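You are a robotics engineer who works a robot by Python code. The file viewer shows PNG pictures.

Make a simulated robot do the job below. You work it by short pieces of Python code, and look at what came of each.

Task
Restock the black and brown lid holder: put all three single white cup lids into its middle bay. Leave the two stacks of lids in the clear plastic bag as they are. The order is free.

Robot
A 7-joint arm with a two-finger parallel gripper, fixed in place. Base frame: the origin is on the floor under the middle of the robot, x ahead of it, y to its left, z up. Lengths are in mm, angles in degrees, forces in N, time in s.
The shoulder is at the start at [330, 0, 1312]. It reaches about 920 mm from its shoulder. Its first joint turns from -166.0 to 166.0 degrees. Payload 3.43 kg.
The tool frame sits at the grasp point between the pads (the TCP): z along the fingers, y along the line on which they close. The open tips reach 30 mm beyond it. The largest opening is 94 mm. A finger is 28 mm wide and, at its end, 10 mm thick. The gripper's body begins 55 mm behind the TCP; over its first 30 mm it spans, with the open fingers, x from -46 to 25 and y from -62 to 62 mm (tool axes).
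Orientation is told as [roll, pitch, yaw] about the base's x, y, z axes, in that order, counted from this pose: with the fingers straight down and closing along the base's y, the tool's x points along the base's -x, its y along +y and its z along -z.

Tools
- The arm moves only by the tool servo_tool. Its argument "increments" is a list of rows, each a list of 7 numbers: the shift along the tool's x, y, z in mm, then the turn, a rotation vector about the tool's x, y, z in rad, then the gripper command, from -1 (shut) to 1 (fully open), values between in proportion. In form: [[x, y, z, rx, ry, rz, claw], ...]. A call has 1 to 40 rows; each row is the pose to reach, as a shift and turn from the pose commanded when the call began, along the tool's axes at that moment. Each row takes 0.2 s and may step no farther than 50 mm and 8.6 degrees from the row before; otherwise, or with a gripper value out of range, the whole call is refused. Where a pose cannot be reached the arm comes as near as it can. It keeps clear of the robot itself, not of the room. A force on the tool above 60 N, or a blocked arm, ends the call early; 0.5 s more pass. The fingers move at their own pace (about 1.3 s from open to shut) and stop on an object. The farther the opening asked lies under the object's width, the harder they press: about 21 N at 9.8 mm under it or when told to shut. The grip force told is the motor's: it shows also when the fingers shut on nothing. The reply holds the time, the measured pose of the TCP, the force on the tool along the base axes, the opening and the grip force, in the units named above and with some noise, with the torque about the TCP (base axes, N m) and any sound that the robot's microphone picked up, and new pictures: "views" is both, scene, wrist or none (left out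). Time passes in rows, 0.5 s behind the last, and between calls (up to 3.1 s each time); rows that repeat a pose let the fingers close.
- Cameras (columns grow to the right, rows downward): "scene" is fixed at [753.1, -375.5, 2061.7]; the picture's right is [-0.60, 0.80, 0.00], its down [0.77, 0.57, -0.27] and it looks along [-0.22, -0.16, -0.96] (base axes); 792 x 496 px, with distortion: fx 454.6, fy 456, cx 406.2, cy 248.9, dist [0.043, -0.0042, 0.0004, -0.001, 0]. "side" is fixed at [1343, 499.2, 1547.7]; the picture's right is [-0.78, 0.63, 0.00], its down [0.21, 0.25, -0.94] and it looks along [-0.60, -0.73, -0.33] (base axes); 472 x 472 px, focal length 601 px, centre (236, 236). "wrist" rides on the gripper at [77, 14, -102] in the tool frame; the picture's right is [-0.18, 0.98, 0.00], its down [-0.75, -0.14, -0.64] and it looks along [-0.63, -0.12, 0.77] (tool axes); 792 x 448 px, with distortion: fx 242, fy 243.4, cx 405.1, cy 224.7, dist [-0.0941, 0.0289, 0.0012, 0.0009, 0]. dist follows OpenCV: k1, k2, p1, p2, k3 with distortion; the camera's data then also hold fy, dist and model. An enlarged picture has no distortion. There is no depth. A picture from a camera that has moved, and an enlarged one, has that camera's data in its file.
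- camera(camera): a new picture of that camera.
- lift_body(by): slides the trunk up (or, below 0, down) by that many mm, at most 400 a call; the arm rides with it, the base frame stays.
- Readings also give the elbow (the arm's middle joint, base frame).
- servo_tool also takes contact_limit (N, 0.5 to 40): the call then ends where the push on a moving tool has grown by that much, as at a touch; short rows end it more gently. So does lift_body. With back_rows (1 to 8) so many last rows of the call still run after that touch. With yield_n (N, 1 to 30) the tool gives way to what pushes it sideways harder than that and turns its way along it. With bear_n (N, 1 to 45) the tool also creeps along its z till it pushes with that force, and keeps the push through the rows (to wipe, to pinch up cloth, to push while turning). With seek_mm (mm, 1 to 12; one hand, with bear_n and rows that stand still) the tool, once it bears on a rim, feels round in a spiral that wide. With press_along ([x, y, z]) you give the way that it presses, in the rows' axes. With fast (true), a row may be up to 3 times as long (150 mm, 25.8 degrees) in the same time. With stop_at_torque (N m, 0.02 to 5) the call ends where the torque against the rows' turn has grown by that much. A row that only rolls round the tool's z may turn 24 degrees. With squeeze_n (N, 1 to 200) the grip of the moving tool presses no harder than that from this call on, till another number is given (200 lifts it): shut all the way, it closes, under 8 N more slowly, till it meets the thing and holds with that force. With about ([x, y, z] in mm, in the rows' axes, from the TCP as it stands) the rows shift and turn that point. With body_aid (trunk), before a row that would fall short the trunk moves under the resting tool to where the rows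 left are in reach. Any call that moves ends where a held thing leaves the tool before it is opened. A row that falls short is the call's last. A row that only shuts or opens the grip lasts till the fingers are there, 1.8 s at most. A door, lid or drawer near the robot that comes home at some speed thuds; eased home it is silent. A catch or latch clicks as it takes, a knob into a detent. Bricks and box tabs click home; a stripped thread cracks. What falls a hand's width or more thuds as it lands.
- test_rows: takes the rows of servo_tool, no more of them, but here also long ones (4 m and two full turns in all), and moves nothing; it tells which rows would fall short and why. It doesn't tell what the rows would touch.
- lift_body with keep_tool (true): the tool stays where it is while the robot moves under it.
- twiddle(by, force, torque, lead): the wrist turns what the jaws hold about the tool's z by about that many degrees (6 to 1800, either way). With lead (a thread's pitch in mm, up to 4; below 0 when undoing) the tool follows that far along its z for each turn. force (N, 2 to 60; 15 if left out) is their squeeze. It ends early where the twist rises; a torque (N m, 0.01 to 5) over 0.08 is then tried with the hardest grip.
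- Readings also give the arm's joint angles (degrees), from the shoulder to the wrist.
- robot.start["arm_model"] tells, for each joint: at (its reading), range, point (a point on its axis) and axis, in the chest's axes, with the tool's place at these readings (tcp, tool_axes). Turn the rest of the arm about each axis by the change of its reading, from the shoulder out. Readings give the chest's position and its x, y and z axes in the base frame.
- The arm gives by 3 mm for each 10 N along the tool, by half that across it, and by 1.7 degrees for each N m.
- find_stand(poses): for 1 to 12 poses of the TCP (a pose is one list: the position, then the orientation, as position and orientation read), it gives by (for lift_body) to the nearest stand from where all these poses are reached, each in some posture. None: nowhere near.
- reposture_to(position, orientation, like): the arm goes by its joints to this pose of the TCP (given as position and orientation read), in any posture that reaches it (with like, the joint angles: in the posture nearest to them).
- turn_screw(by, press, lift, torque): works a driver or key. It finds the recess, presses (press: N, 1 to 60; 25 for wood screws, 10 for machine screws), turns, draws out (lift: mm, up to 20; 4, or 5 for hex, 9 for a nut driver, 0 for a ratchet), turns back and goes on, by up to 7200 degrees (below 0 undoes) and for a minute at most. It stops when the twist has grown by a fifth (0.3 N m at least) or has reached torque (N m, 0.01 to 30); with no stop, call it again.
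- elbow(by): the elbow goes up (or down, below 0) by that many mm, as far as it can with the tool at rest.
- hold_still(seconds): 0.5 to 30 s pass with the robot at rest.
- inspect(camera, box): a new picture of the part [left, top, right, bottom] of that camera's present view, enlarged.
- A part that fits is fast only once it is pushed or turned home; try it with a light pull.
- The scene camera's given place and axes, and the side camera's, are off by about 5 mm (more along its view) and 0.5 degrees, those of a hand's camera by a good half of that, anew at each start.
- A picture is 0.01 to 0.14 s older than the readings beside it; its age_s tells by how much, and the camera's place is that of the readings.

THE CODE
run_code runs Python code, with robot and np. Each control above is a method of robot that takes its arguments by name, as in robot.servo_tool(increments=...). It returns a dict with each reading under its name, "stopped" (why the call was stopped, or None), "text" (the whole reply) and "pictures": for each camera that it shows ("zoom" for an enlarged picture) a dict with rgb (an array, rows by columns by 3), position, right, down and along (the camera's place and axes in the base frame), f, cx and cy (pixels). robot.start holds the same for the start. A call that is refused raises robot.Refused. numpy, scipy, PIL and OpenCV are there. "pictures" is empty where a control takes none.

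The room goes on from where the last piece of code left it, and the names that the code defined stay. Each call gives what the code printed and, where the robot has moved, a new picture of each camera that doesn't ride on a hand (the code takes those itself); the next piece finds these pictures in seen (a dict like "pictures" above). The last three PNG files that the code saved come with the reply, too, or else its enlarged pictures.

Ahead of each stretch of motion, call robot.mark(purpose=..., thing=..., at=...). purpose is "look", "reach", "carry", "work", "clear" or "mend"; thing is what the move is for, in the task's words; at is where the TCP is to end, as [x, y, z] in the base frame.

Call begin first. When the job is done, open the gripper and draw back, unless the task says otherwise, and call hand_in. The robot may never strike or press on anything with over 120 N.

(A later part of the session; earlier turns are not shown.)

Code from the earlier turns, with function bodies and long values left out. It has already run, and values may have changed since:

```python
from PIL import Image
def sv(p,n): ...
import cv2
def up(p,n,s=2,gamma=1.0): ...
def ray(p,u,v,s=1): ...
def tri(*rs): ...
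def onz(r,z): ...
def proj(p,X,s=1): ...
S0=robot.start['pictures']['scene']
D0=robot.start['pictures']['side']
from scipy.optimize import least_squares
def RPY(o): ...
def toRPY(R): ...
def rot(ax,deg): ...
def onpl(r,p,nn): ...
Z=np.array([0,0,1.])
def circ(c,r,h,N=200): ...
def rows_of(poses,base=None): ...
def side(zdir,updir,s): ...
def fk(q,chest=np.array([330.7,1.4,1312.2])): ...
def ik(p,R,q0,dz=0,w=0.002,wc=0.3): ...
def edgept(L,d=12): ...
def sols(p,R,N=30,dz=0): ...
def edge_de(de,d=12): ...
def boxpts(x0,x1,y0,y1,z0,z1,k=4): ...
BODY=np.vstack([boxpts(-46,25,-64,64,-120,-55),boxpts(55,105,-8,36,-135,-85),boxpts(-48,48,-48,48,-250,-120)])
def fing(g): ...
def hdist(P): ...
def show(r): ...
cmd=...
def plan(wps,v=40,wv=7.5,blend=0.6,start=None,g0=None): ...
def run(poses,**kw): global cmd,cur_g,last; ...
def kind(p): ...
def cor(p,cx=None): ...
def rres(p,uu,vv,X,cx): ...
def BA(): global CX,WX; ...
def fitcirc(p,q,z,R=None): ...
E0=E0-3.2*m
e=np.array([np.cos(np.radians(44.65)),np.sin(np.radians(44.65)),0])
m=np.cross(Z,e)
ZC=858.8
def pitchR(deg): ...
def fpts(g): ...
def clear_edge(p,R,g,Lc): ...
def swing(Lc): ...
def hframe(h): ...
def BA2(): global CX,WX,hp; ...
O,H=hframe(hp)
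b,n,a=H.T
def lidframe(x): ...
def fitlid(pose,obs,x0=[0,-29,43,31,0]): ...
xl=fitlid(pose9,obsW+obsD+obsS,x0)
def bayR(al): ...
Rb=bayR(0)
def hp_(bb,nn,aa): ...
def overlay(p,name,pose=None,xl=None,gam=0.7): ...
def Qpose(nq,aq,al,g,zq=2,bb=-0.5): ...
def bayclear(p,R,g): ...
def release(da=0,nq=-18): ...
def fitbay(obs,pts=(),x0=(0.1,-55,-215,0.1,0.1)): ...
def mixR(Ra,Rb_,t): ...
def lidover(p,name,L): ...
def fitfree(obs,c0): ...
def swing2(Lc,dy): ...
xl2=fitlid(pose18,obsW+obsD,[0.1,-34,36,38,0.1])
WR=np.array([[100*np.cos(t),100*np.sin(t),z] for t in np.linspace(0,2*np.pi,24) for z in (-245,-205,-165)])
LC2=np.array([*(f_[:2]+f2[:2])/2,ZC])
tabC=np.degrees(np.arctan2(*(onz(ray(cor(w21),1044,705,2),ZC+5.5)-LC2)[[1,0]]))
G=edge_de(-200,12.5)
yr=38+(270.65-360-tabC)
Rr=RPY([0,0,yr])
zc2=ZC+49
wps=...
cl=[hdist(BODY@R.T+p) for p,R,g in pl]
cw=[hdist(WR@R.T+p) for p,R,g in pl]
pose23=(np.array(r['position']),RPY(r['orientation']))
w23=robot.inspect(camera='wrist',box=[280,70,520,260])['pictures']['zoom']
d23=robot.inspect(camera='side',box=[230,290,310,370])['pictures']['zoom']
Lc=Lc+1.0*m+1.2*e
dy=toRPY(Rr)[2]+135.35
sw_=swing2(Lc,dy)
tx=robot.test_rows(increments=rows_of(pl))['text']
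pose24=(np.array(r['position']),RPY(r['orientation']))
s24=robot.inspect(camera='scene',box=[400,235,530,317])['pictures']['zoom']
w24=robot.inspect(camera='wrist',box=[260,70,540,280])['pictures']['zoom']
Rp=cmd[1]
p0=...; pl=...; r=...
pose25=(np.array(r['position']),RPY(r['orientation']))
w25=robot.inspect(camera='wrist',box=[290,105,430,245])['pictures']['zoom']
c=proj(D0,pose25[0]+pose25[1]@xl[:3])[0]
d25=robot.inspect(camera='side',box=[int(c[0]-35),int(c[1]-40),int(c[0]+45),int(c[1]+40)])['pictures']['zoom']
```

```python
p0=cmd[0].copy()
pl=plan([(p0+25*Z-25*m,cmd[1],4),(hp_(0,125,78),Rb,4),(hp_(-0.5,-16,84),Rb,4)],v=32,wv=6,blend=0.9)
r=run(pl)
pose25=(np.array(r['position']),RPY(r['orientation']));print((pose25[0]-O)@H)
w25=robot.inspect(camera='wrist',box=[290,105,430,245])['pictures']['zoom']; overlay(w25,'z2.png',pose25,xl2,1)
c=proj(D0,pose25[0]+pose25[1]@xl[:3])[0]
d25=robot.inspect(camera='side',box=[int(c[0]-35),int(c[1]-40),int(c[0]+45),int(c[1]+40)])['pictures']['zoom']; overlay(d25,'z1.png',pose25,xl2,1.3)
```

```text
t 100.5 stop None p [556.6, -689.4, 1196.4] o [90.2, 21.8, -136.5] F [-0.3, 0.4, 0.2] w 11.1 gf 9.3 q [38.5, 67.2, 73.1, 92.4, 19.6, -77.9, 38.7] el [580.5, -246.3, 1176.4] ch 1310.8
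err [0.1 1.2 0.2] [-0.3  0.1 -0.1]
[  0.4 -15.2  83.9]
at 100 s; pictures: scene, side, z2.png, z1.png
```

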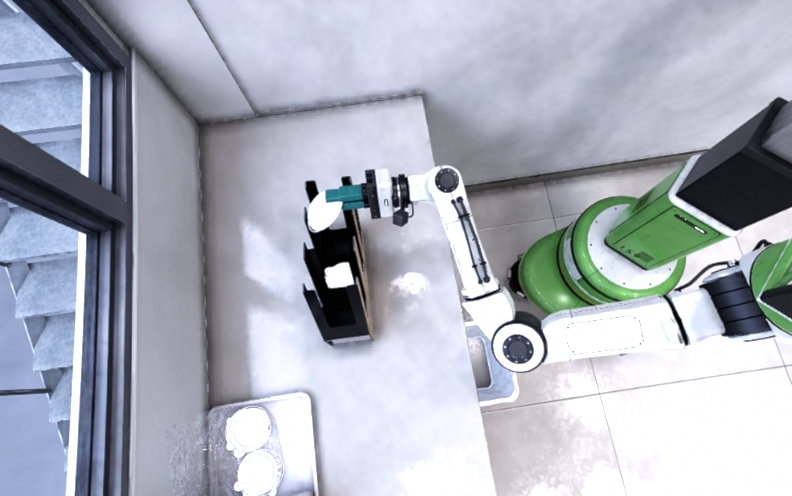

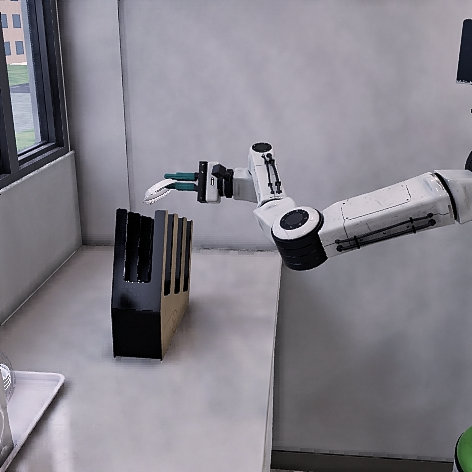

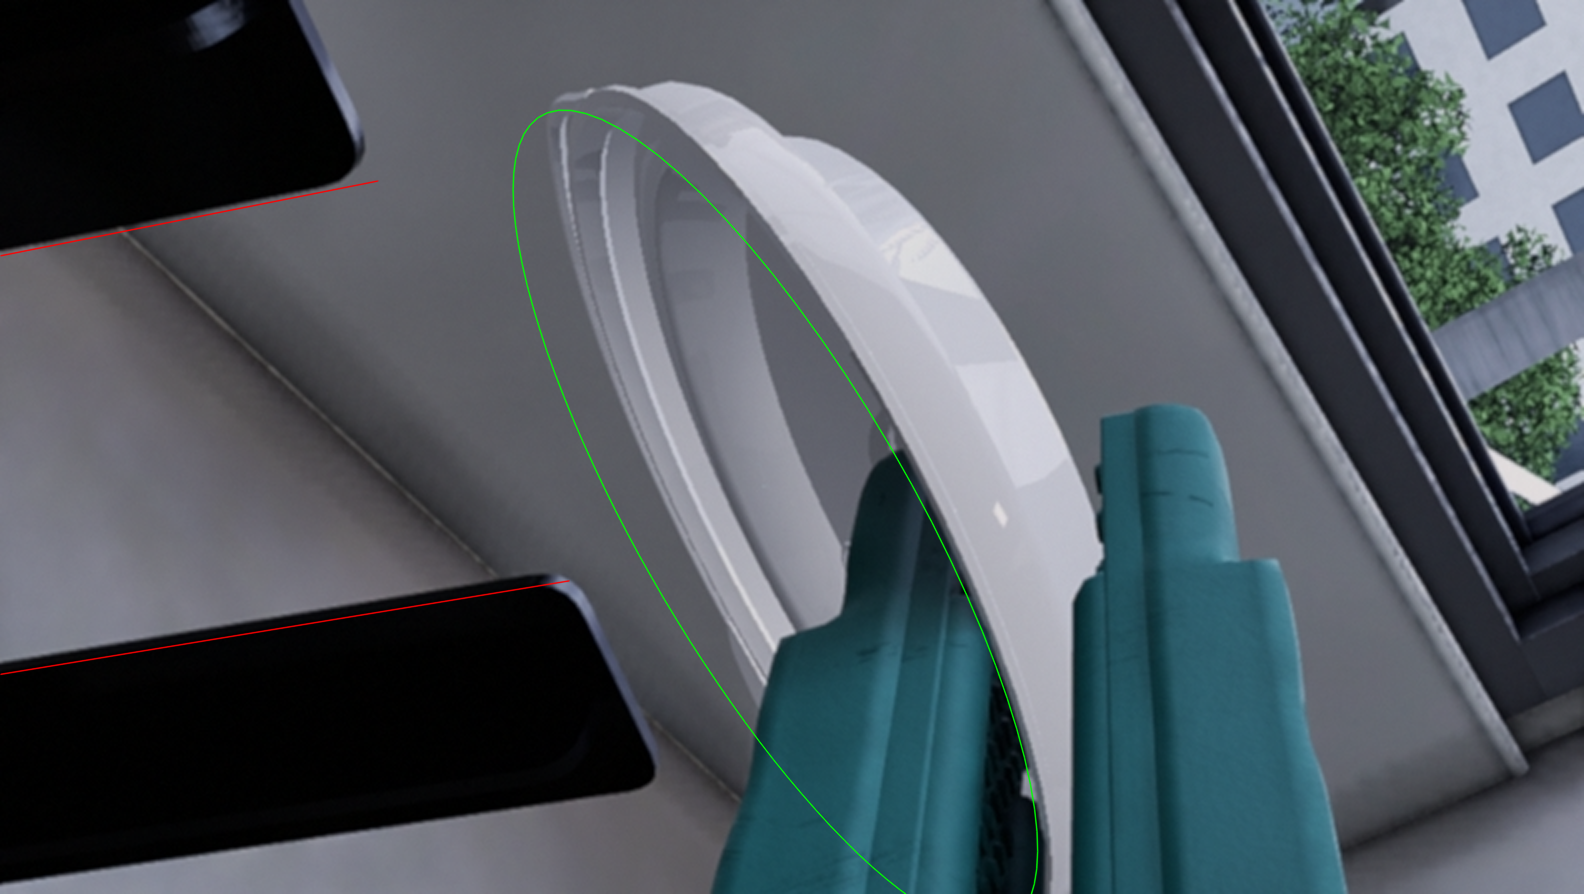

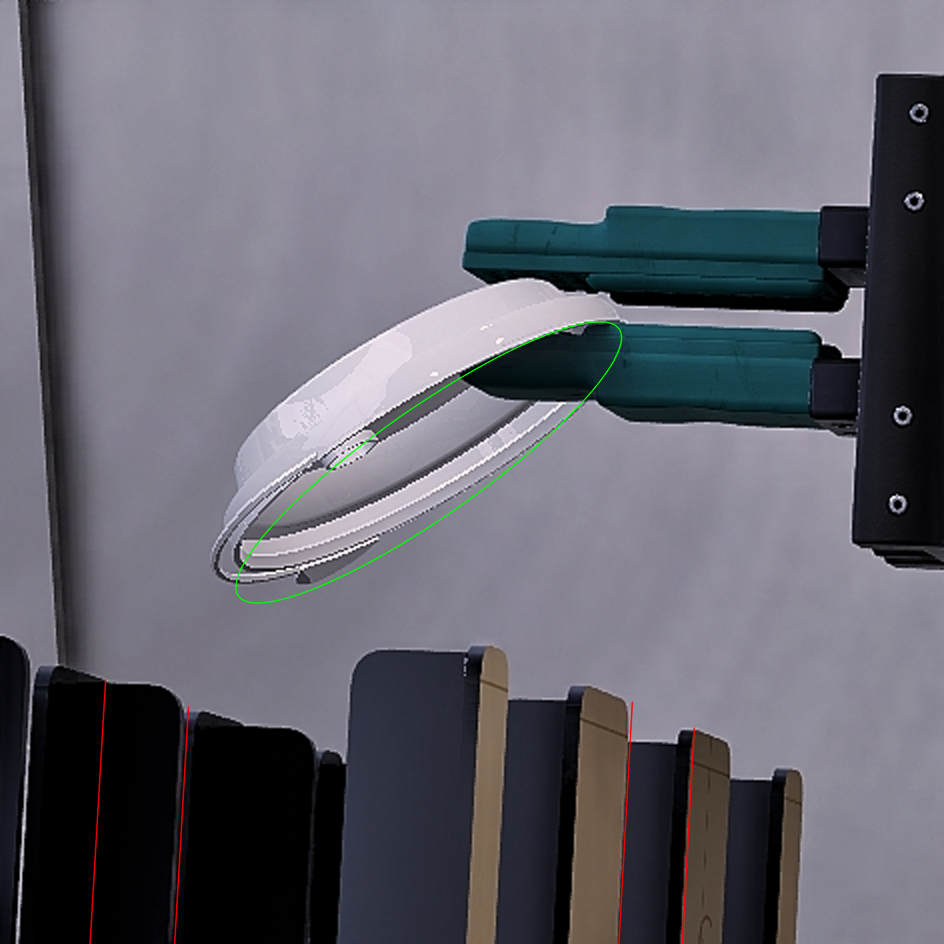

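```python
obsW=[(w25,47.2,[(615,87),(690,135),(770,228),(850,340),(925,475),(1000,630),(1045,800),(566,160),(595,310),(660,485),(740,635)])]
obsD=[(d25,47.2,[(580,326),(480,363),(385,415),(300,472),(240,545),(270,570),(400,530),(500,468),(575,408)])]
xl3=fitlid(pose25,obsW+obsD,[0.1,-31,38,33,0.1])
c,R=lidframe(xl3);far=c+R@np.array([0,0,47.4]);near=c-R@np.array([0,0,47.4]);print(far,near)
bb=-0.2-xl3[0];nn=-98.5+far[2];aa=-201-far[1];print(bb,nn,aa)
assert abs(bb)<3 and -26<nn<-15 and -150<aa<-136
r=run(plan([(hp_(bb,nn+4,64),Rb,4),(hp_(bb,nn+2,-98),Rb,4)],v=22,blend=0.7))
print((np.array(r['position'])-O)@H)
if not r['stopped'] and np.linalg.norm(r['wrist_force'])<2.5:
    r=run(plan([(hp_(bb,nn,aa),Rb,4)],v=5,blend=0),contact_limit=2.5)
pose26=(np.array(r['position']),RPY(r['orientation']));print((pose26[0]-O)@H,np.array(r['wrist_force'])@H)
s26=robot.inspect(camera='scene',box=[295,235,385,317])['pictures']['zoom']; overlay(s26,'z1.png',pose26,xl3)
w26=robot.inspect(camera='wrist',box=[220,100,480,310])['pictures']['zoom']; overlay(w26,'z2.png',pose26,xl3,0.7)
```

```text
lid [  0.3 -30.3  33.4  34.8   0.4] res [ 0.4  0.3  0.1  0.3  0.2  0.6  0.1 -0.2 -0.4 -0.2 -0.6 -1.6 -1.1 -0.7  0.1 -0.1  0.7  1.4  0.4 -0.6]
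[  0.3 -57.4  72.3] [ 0.3 -3.2 -5.5]
-0.484728190957303 -26.19597721272072 -143.6496753158856
Traceback (most recent call last):
  File "code49", line 7, in <module>
    assert abs(bb)<3 and -26<nn<-15 and -150<aa<-136
           ^^^^^^^^^^^^^^^^^^^^^^^^^^^^^^^^^^^^^^^^^
AssertionError
at 100 s; pictures: none, as the robot has not moved
```

```python
def fitlid(pose,obs,x0):
    pp,RR=pose;t=np.linspace(0,2*np.pi,3000)
    rs=[(ray(cor(p),uu,vv,2),rad) for p,rad,pts in obs for uu,vv in pts]
    def f(x):
        c,R=lidframe(x);res=[]
        for (o,d),rad in rs:
            C=(np.stack([rad*np.cos(t),0*t+0.4,rad*np.sin(t)],1)@R.T+c)@RR.T+pp
            dist=np.linalg.norm(np.cross(C-o,d),axis=1).min()
            n_=RR@R[:,1];cc=RR@c+pp;X=onpl((o,d),cc+0.4*n_,n_)
            res.append(dist*np.sign(np.linalg.norm(X-cc)-rad))
        return np.array(res)
    J=lambda x:np.stack([(f(x+0.15*np.eye(5)[i])-f(x-0.15*np.eye(5)[i]))/0.3 for i in range(5)],1)
    rr=least_squares(f,np.array(x0,float),jac=J);print('lid',rr.x,'res',rr.fun);return rr.x
xl3=fitlid(pose25,obsW+obsD,[0.1,-31,38,33,0.1])
c,R=lidframe(xl3);far=c+R@np.array([0,0,47.4]);near=c-R@np.array([0,0,47.4]);print(far,near)
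bb=-0.2-xl3[0];nn=-98.5+far[2];aa=-201-far[1];print(bb,nn,aa)
s25=robot.inspect(camera='scene',box=[285,170,375,252])['pictures']['zoom']; overlay(s25,'z1.png',pose25,xl3)
```

```text
lid [  0.3 -30.4  33.3  34.8   0.4] res [ 0.5  0.4  0.2  0.4  0.3  0.8  0.2 -0.3 -0.5 -0.3 -0.7 -1.4 -0.9 -0.6  0.2 -0.1  0.6  1.3  0.2 -0.7]
[  0.3 -57.4  72.3] [ 0.3 -3.4 -5.6]
-0.5064852255508678 -26.22087264360674 -143.57821668810496
at 100 s; pictures: z1.png
```

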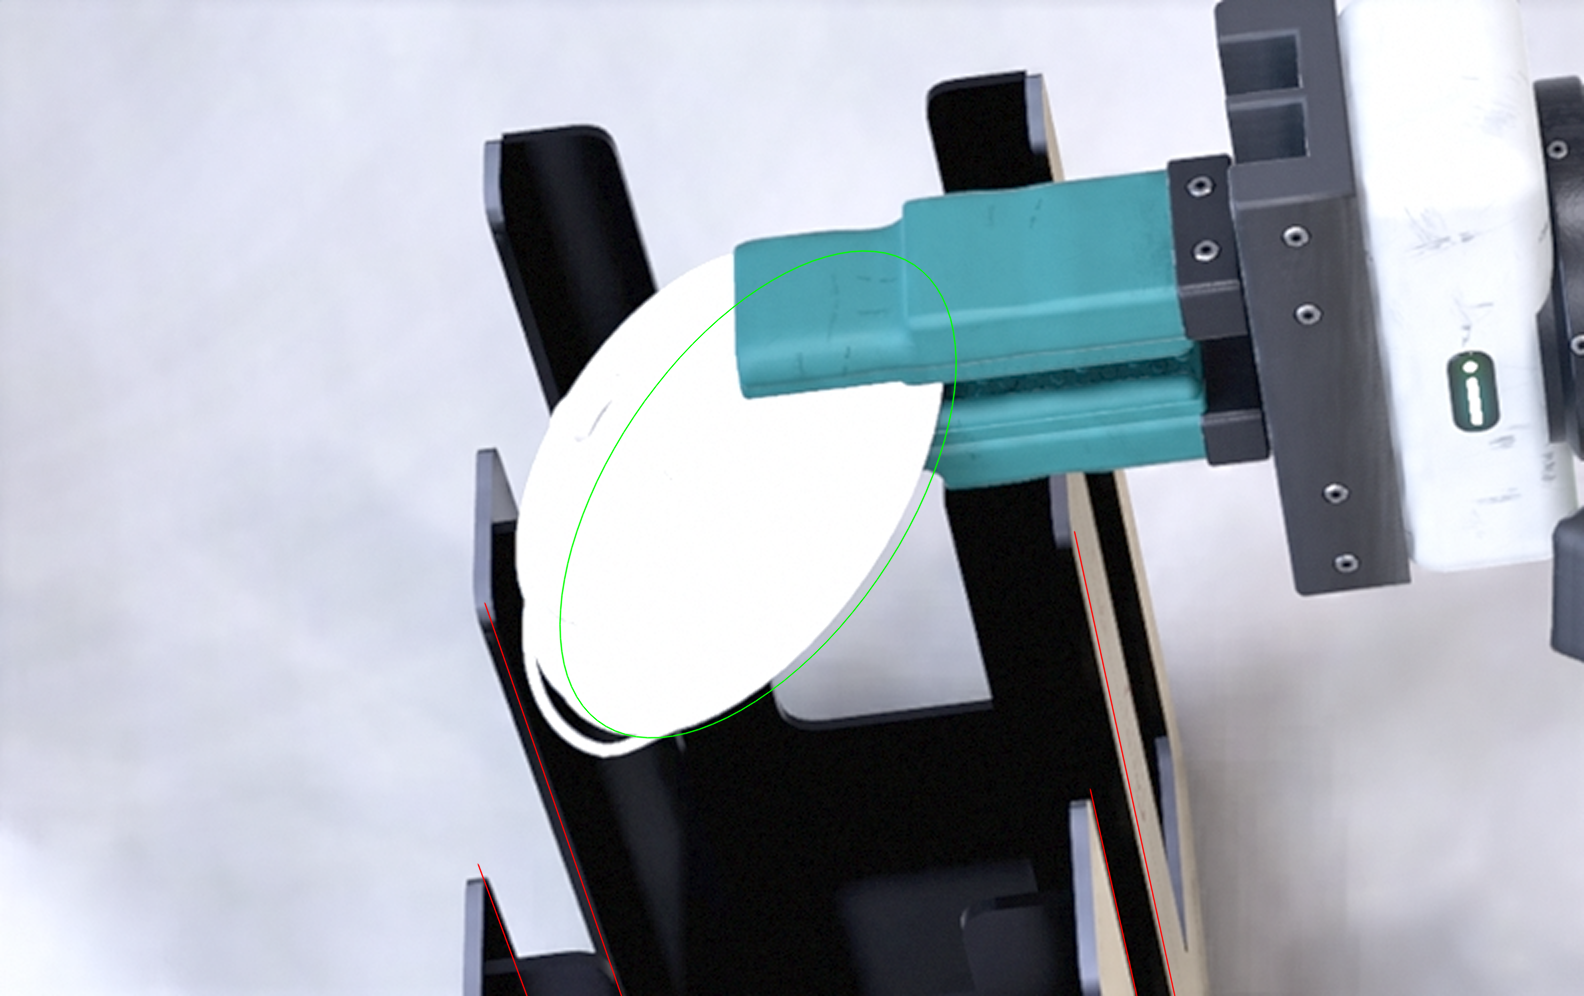

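```python
obsS=[(s25,47.4,[(943,388),(925,470),(880,561),(820,640),(740,704),(665,733),(575,712),(543,668)])]
xl3=fitlid(pose25,obsW+obsD+obsS,[0.1,-31,38,33,0.1]);xl3b=fitlid(pose25,obsD+obsS,[0.1,-31,38,33,0.1])
xl3=(xl3+xl3b)/2
c,R=lidframe(xl3);far=c+R@np.array([0,0,47.4]);near=c-R@np.array([0,0,47.4]);print(far,near)
bb=-0.2-xl3[0];nn=-98.5+far[2];aa=-201-far[1];print(bb,nn,aa)
assert abs(bb)<2.5 and -25<nn<-17 and -150<aa<-138
r=run(plan([(hp_(bb,nn+4,64),Rb,4),(hp_(bb,nn+2,-98),Rb,4)],v=22,blend=0.7))
print((np.array(r['position'])-O)@H)
if not r['stopped'] and np.linalg.norm(r['wrist_force'])<2.5:
    r=run(plan([(hp_(bb,nn,aa),Rb,4)],v=5,blend=0),contact_limit=2.5)
pose26=(np.array(r['position']),RPY(r['orientation']));print((pose26[0]-O)@H,np.array(r['wrist_force'])@H)
s26=robot.inspect(camera='scene',box=[295,235,385,317])['pictures']['zoom']; overlay(s26,'z1.png',pose26,xl3)
w26=robot.inspect(camera='wrist',box=[220,100,480,310])['pictures']['zoom']; overlay(w26,'z2.png',pose26,xl3,0.7)
```

```text
lid [ -0.2 -31.   34.9  34.8   0.4] res [ 0.6  0.5  0.3  0.5  0.5  1.   0.6 -0.2 -0.5 -0.3 -0.7 -1.2 -1.1 -0.9 -0.3 -1.2  0.1  1.4  0.5 -0.3 -0.2  0.2  0.2  0.3 -0.1 -0.4  0.2  1.8]
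lid [ -1.1 -32.   35.5  34.4   0.1] res [ 0.1  0.1  0.   0.3 -1.3 -0.5  1.   0.1 -0.7 -0.   0.2  0.2  0.3 -0.  -0.4 -0.1  1.4]
[ -0.7 -58.4  74.3] [-0.7 -4.6 -3.8]
0.4528746615141133 -24.246806672531363 -142.60129980553165
t 103.4 stop None p [610.5, -647.4, 1028.8] o [90.2, 21.8, -136.5] F [0.0, 0.3, -0.2] w 11.1 gf 9.2 q [29.5, 54.9, 85.0, 86.8, 34.7, -67.4, 24.2] el [578.9, -184.7, 1097.3] ch 1310.7
err [-0.6 -0.   0.9] [-0.3  0.1 -0.1]
[  0.4 -21.9 -97. ]
t 105.7 stop None p [623.5, -637.7, 986.5] o [90.3, 21.8, -136.5] F [-0.1, -0.2, -0.9] w 11.1 gf 8.9 q [28.4, 52.1, 86.7, 82.9, 39.2, -64.2, 19.8] el [571.2, -174.8, 1083.4] ch 1310.7
err [-1.1 -0.4 -0.1] [-0.4  0.  -0.1]
[  -0.6  -23.8 -142.3] [-0.5 -0.1 -0.8]
at 106 s; pictures: scene, side, z1.png, z2.png
```

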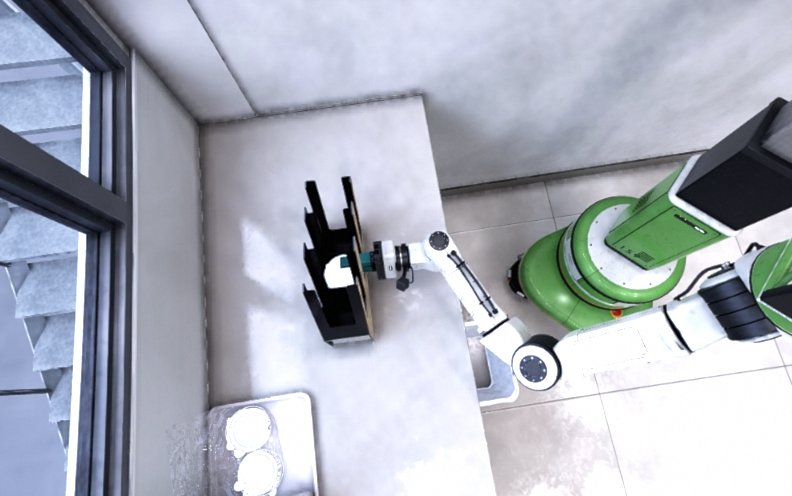

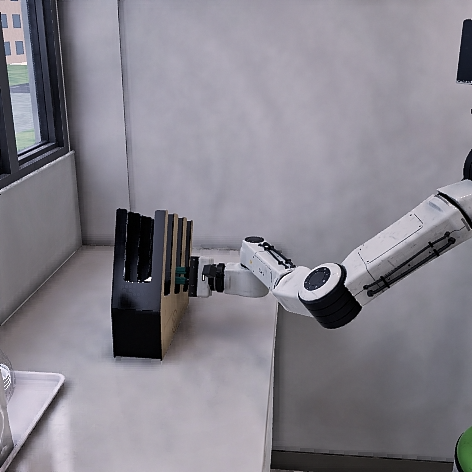

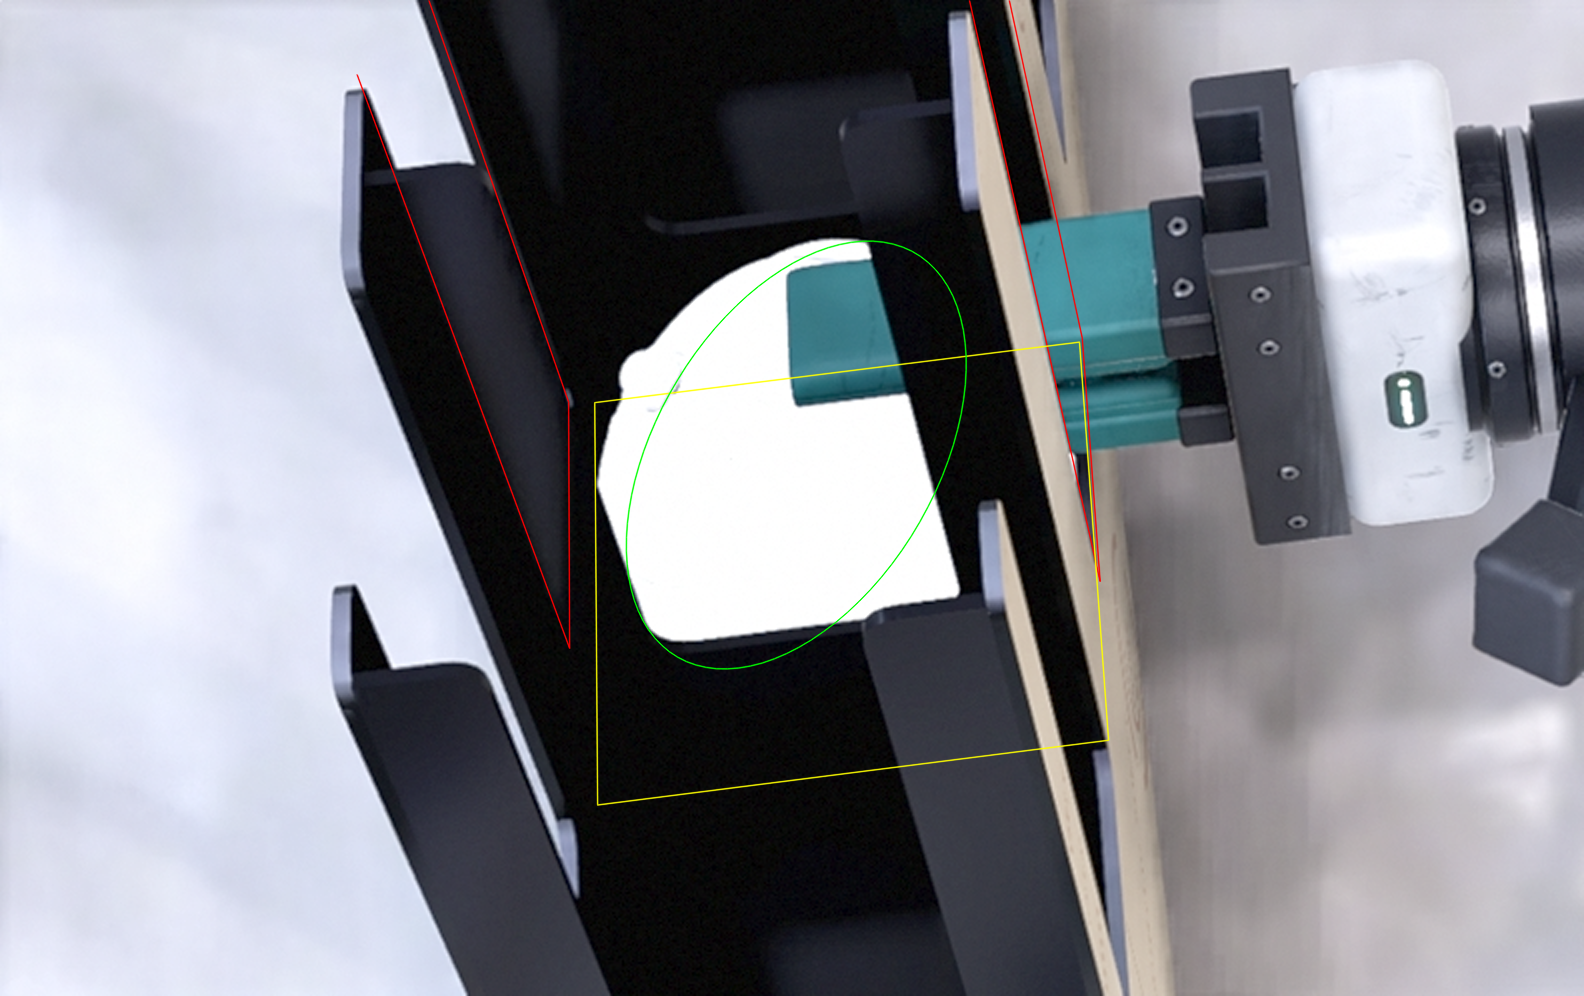

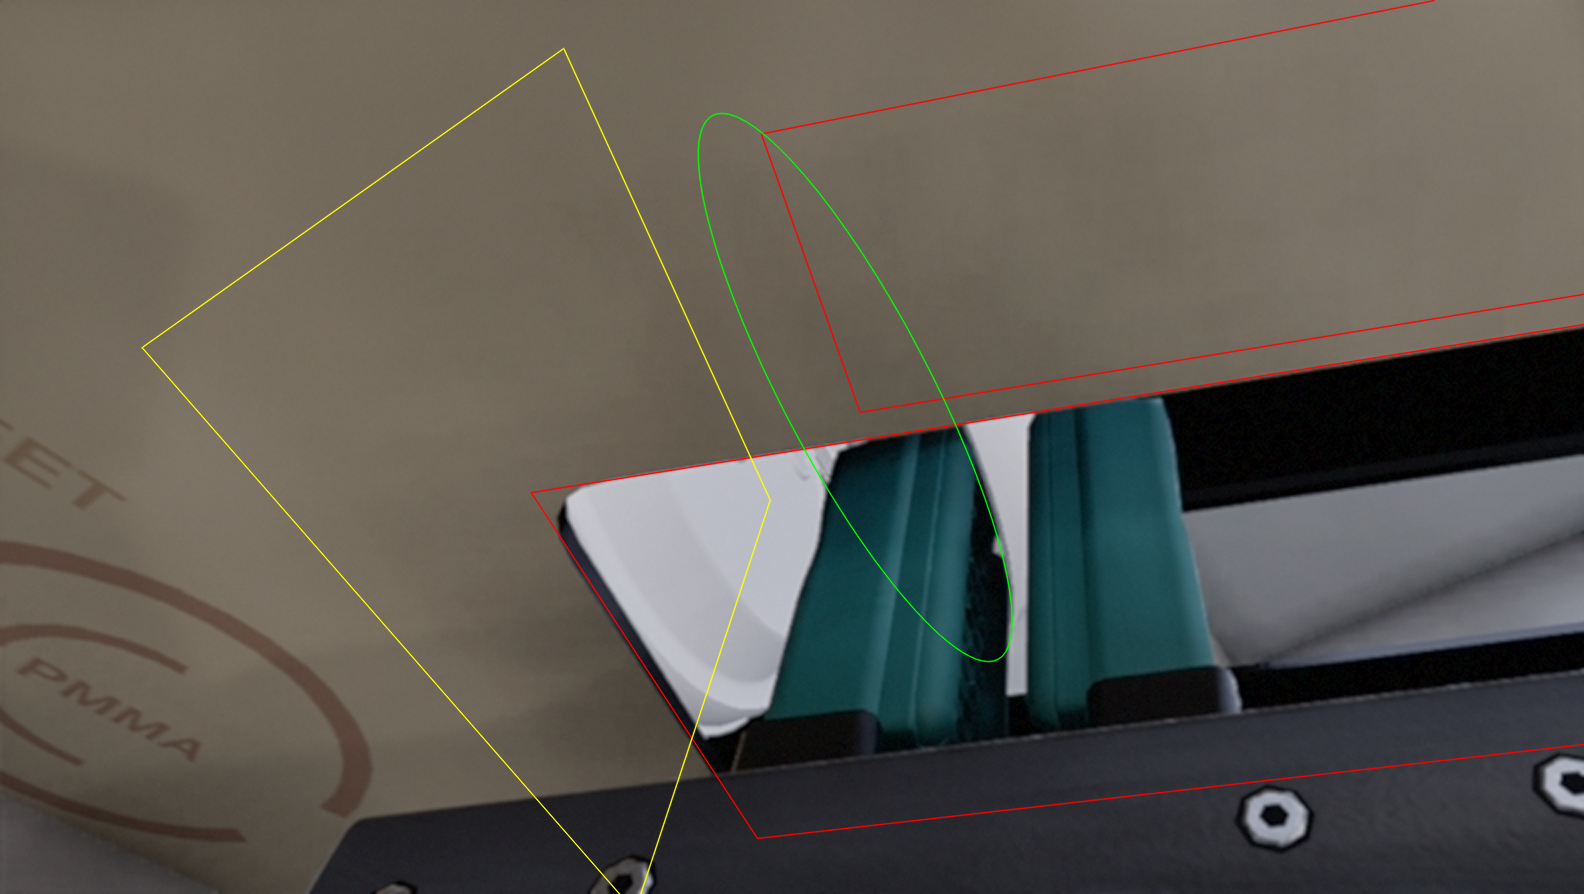

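```python
rl=release(7,-17)
pl=[(cmd[0],cmd[1],26)]+plan(rl,v=9,wv=5,blend=0.5,g0=26)
cl=np.array([bayclear(*q) for q in pl]);print(cl.min(0))
assert cl[:,0].min()>3.5 and cl[:,1].min()>8 and cl[:,2].min()>31
robot.mark(purpose='clear',thing='single white cup lid',at=[float(x) for x in rl[-1][0]])
r=run(pl)
pose27=(np.array(r['position']),RPY(r['orientation']))
s27=robot.inspect(camera='scene',box=[295,235,385,317])['pictures']['zoom']; overlay(s27,'z1.png',gam=1.0)
w27=robot.inspect(camera='wrist',box=[330,120,440,230])['pictures']['zoom']; up(w27,'z2.png',2,1.1)
d27=robot.inspect(camera='side',box=[150,255,210,315])['pictures']['zoom']; up(d27,'z3.png',2,0.7)
```

```text
[  11.6   11.4   31.7  -54.2 -174.     0. ]
t 109.1 stop None p [585.9, -609.0, 1008.1] o [53.0, 22.3, -136.7] F [-0.7, -0.8, -0.4] w 26.3 gf 0.1 q [34.9, 57.6, 72.4, 86.4, -0.4, -90.2, 42.4] el [571.1, -211.1, 1121.8] ch 1311.0
err [ 1.5 -0.2  0.5] [ 0.1 -0.1 -0.2]
at 109 s; pictures: scene, side, z1.png, z2.png, z3.png
```

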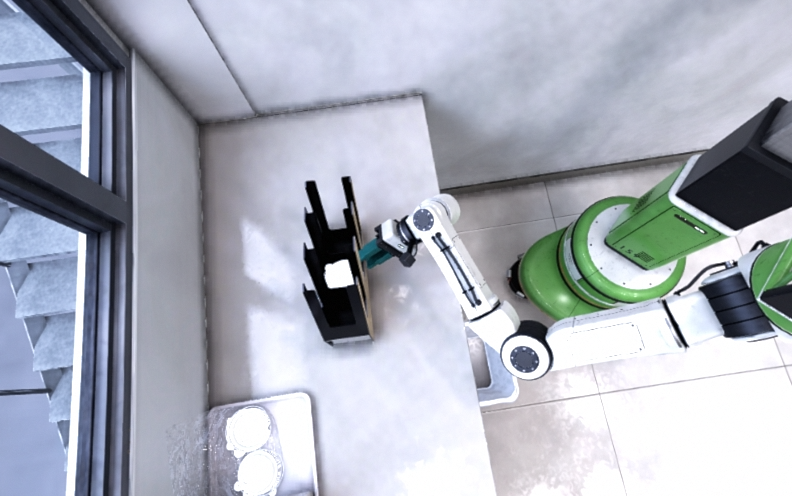

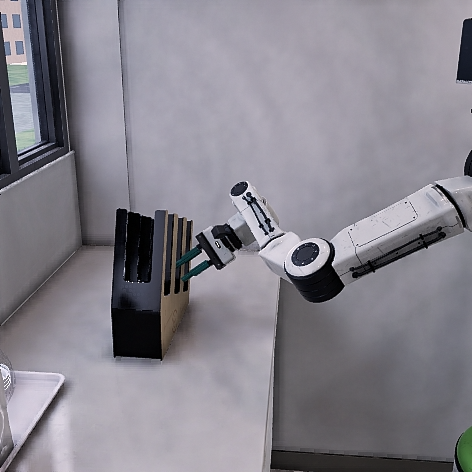

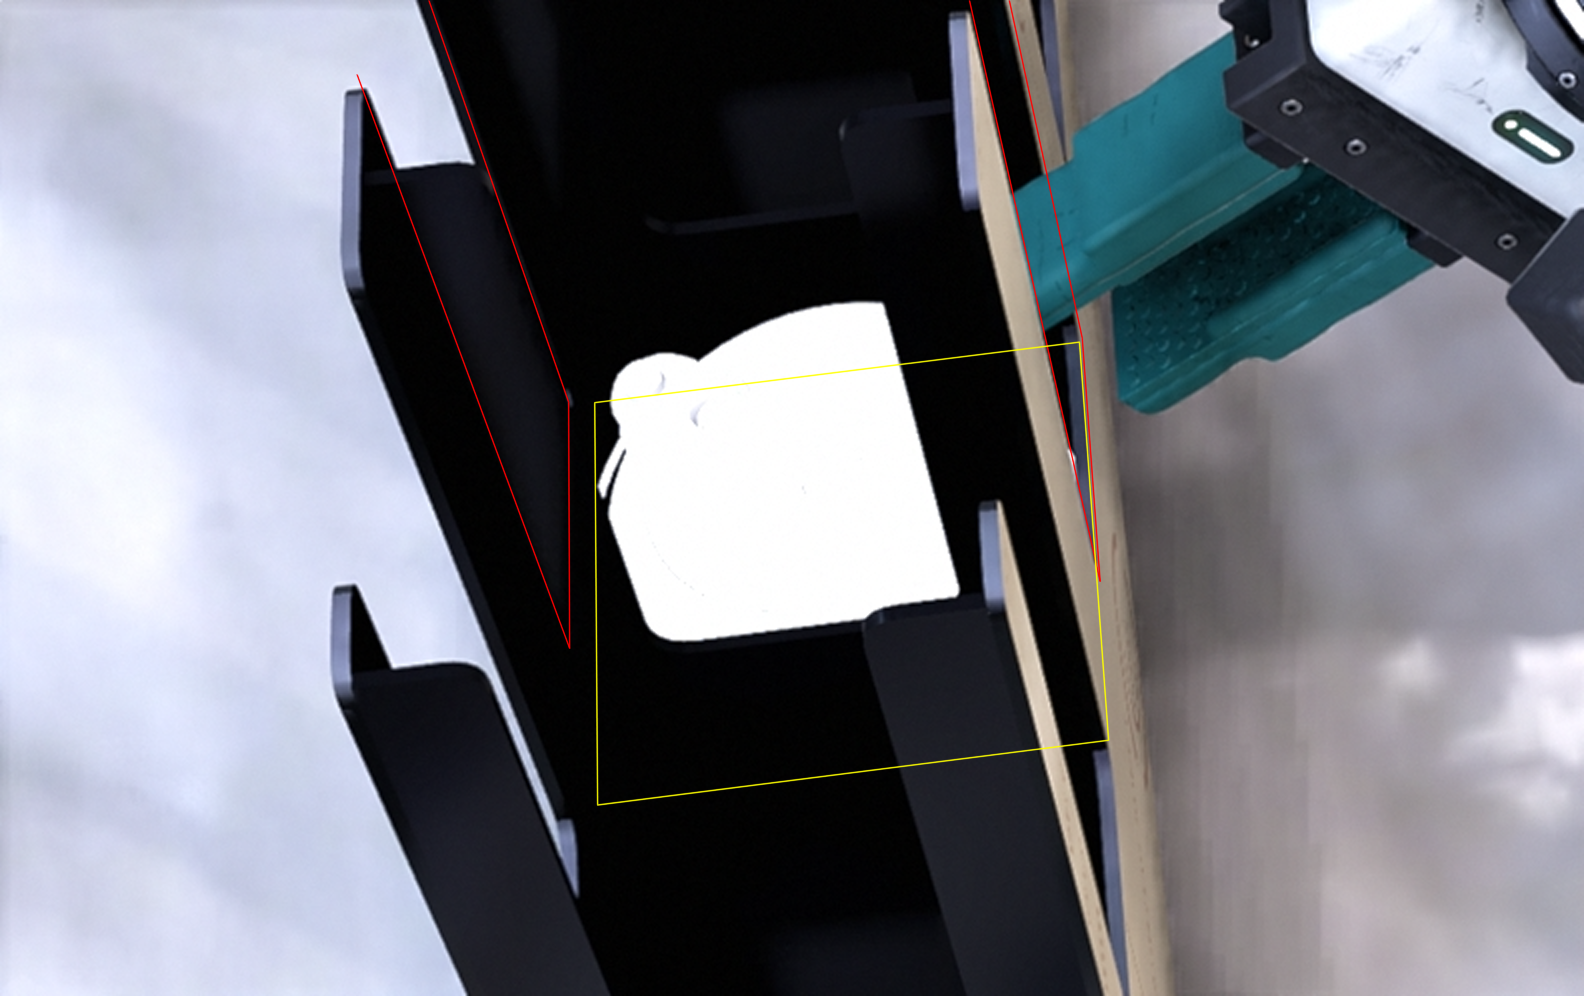

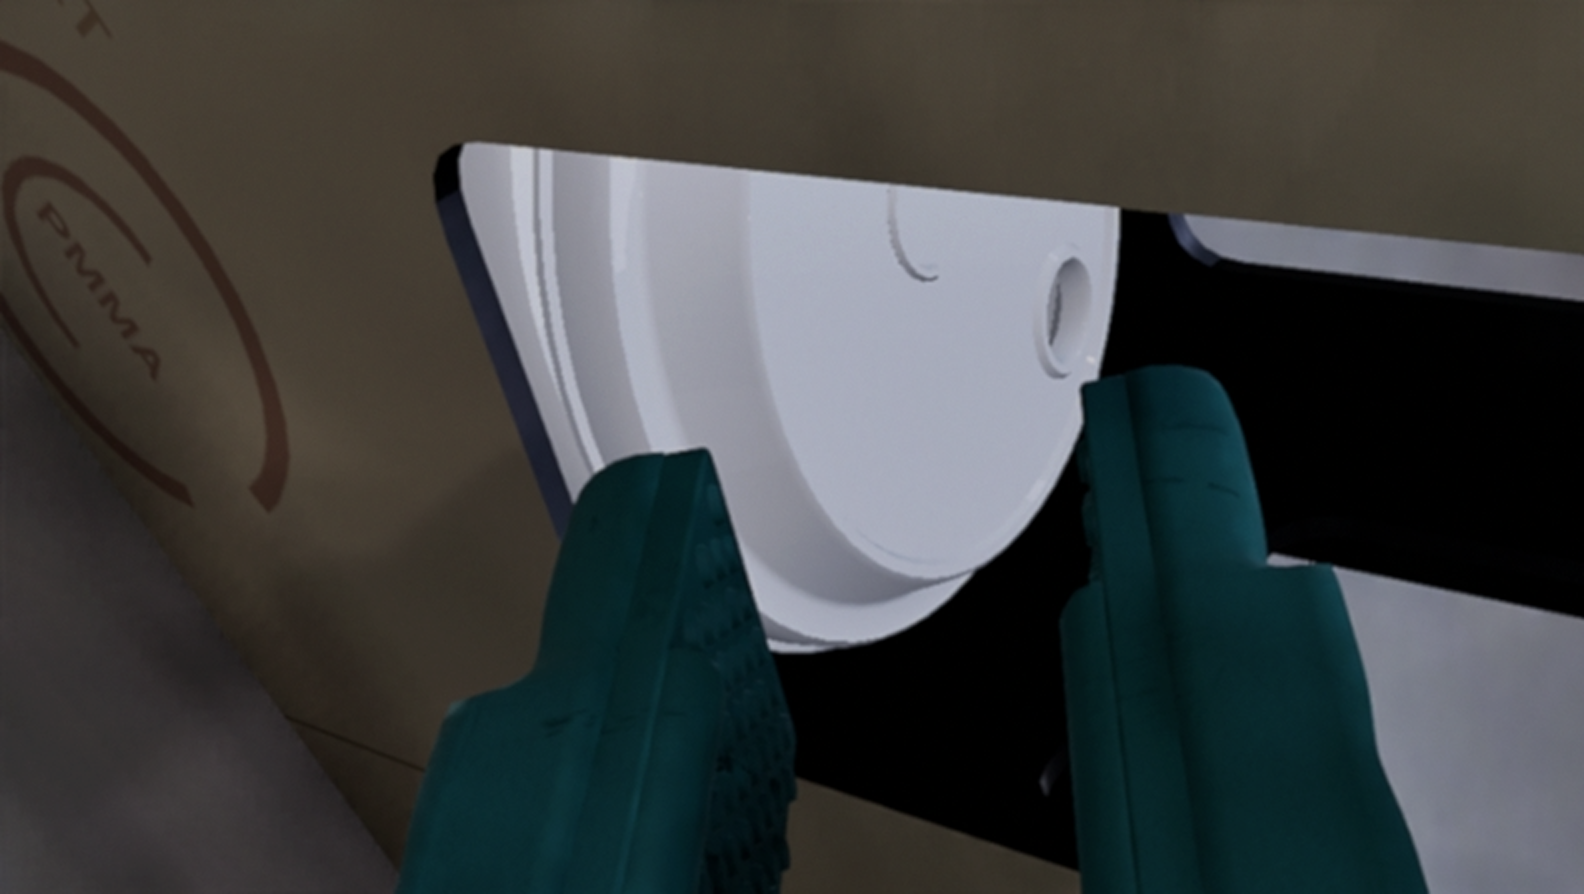

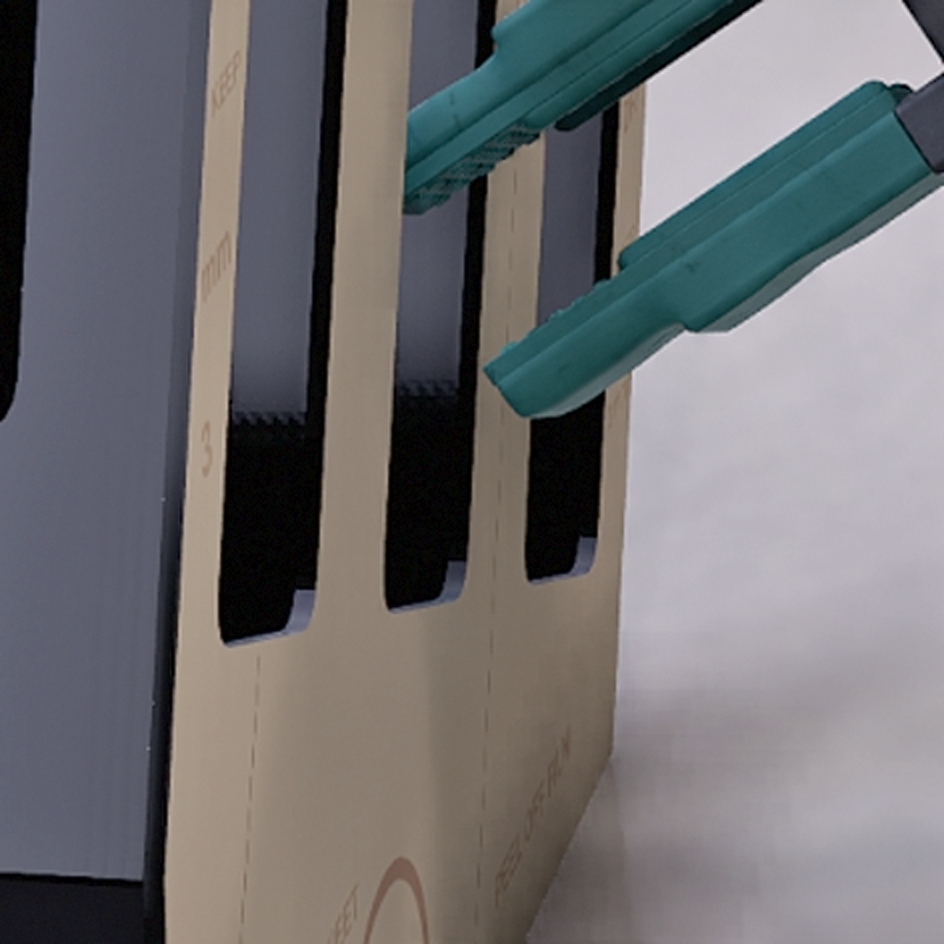

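```python
p0,R0c=cmd
pe=p0+130*n+90*Z
pl=plan([(p0+40*n+25*a,R0c,30),(pe,R0c,94)],v=30,blend=0.7)
tx=robot.test_rows(increments=rows_of(pl))['text'];print(tx);assert 'every' in tx
robot.mark(purpose='clear',thing='lid holder',at=[float(x) for x in pe])
r=run(pl,squeeze_n=200)
sE=robot.inspect(camera='scene',box=[295,235,385,317])['pictures']['zoom']; overlay(sE,'z1.png',gam=1.0)
wE=robot.inspect(camera='wrist',box=[260,10,520,200])['pictures']['zoom']; up(wE,'z2.png',2,0.8)
sc=robot.camera(camera='scene')['pictures']['scene']
Image.fromarray(cv2.resize(np.hstack([S0['rgb'][376:496,160:340],sc['rgb'][376:496,160:340]]).astype(np.uint8),None,fx=3,fy=3)).save('z3.png')
```

```text
every row is in reach
t 111.2 stop None p [495.7, -514.2, 1099.2] o [53.2, 21.9, -136.5] F [-0.2, 0.8, 0.4] w 94.0 gf 0.0 q [31.7, 71.3, 82.6, 113.3, -16.4, -115.1, 27.0] el [611.9, -215.8, 1195.8] ch 1310.9
err [0.8 0.3 1.6] [-0.3  0.  -0.1]
at 111 s; pictures: scene, side, z1.png, z2.png, z3.png
```

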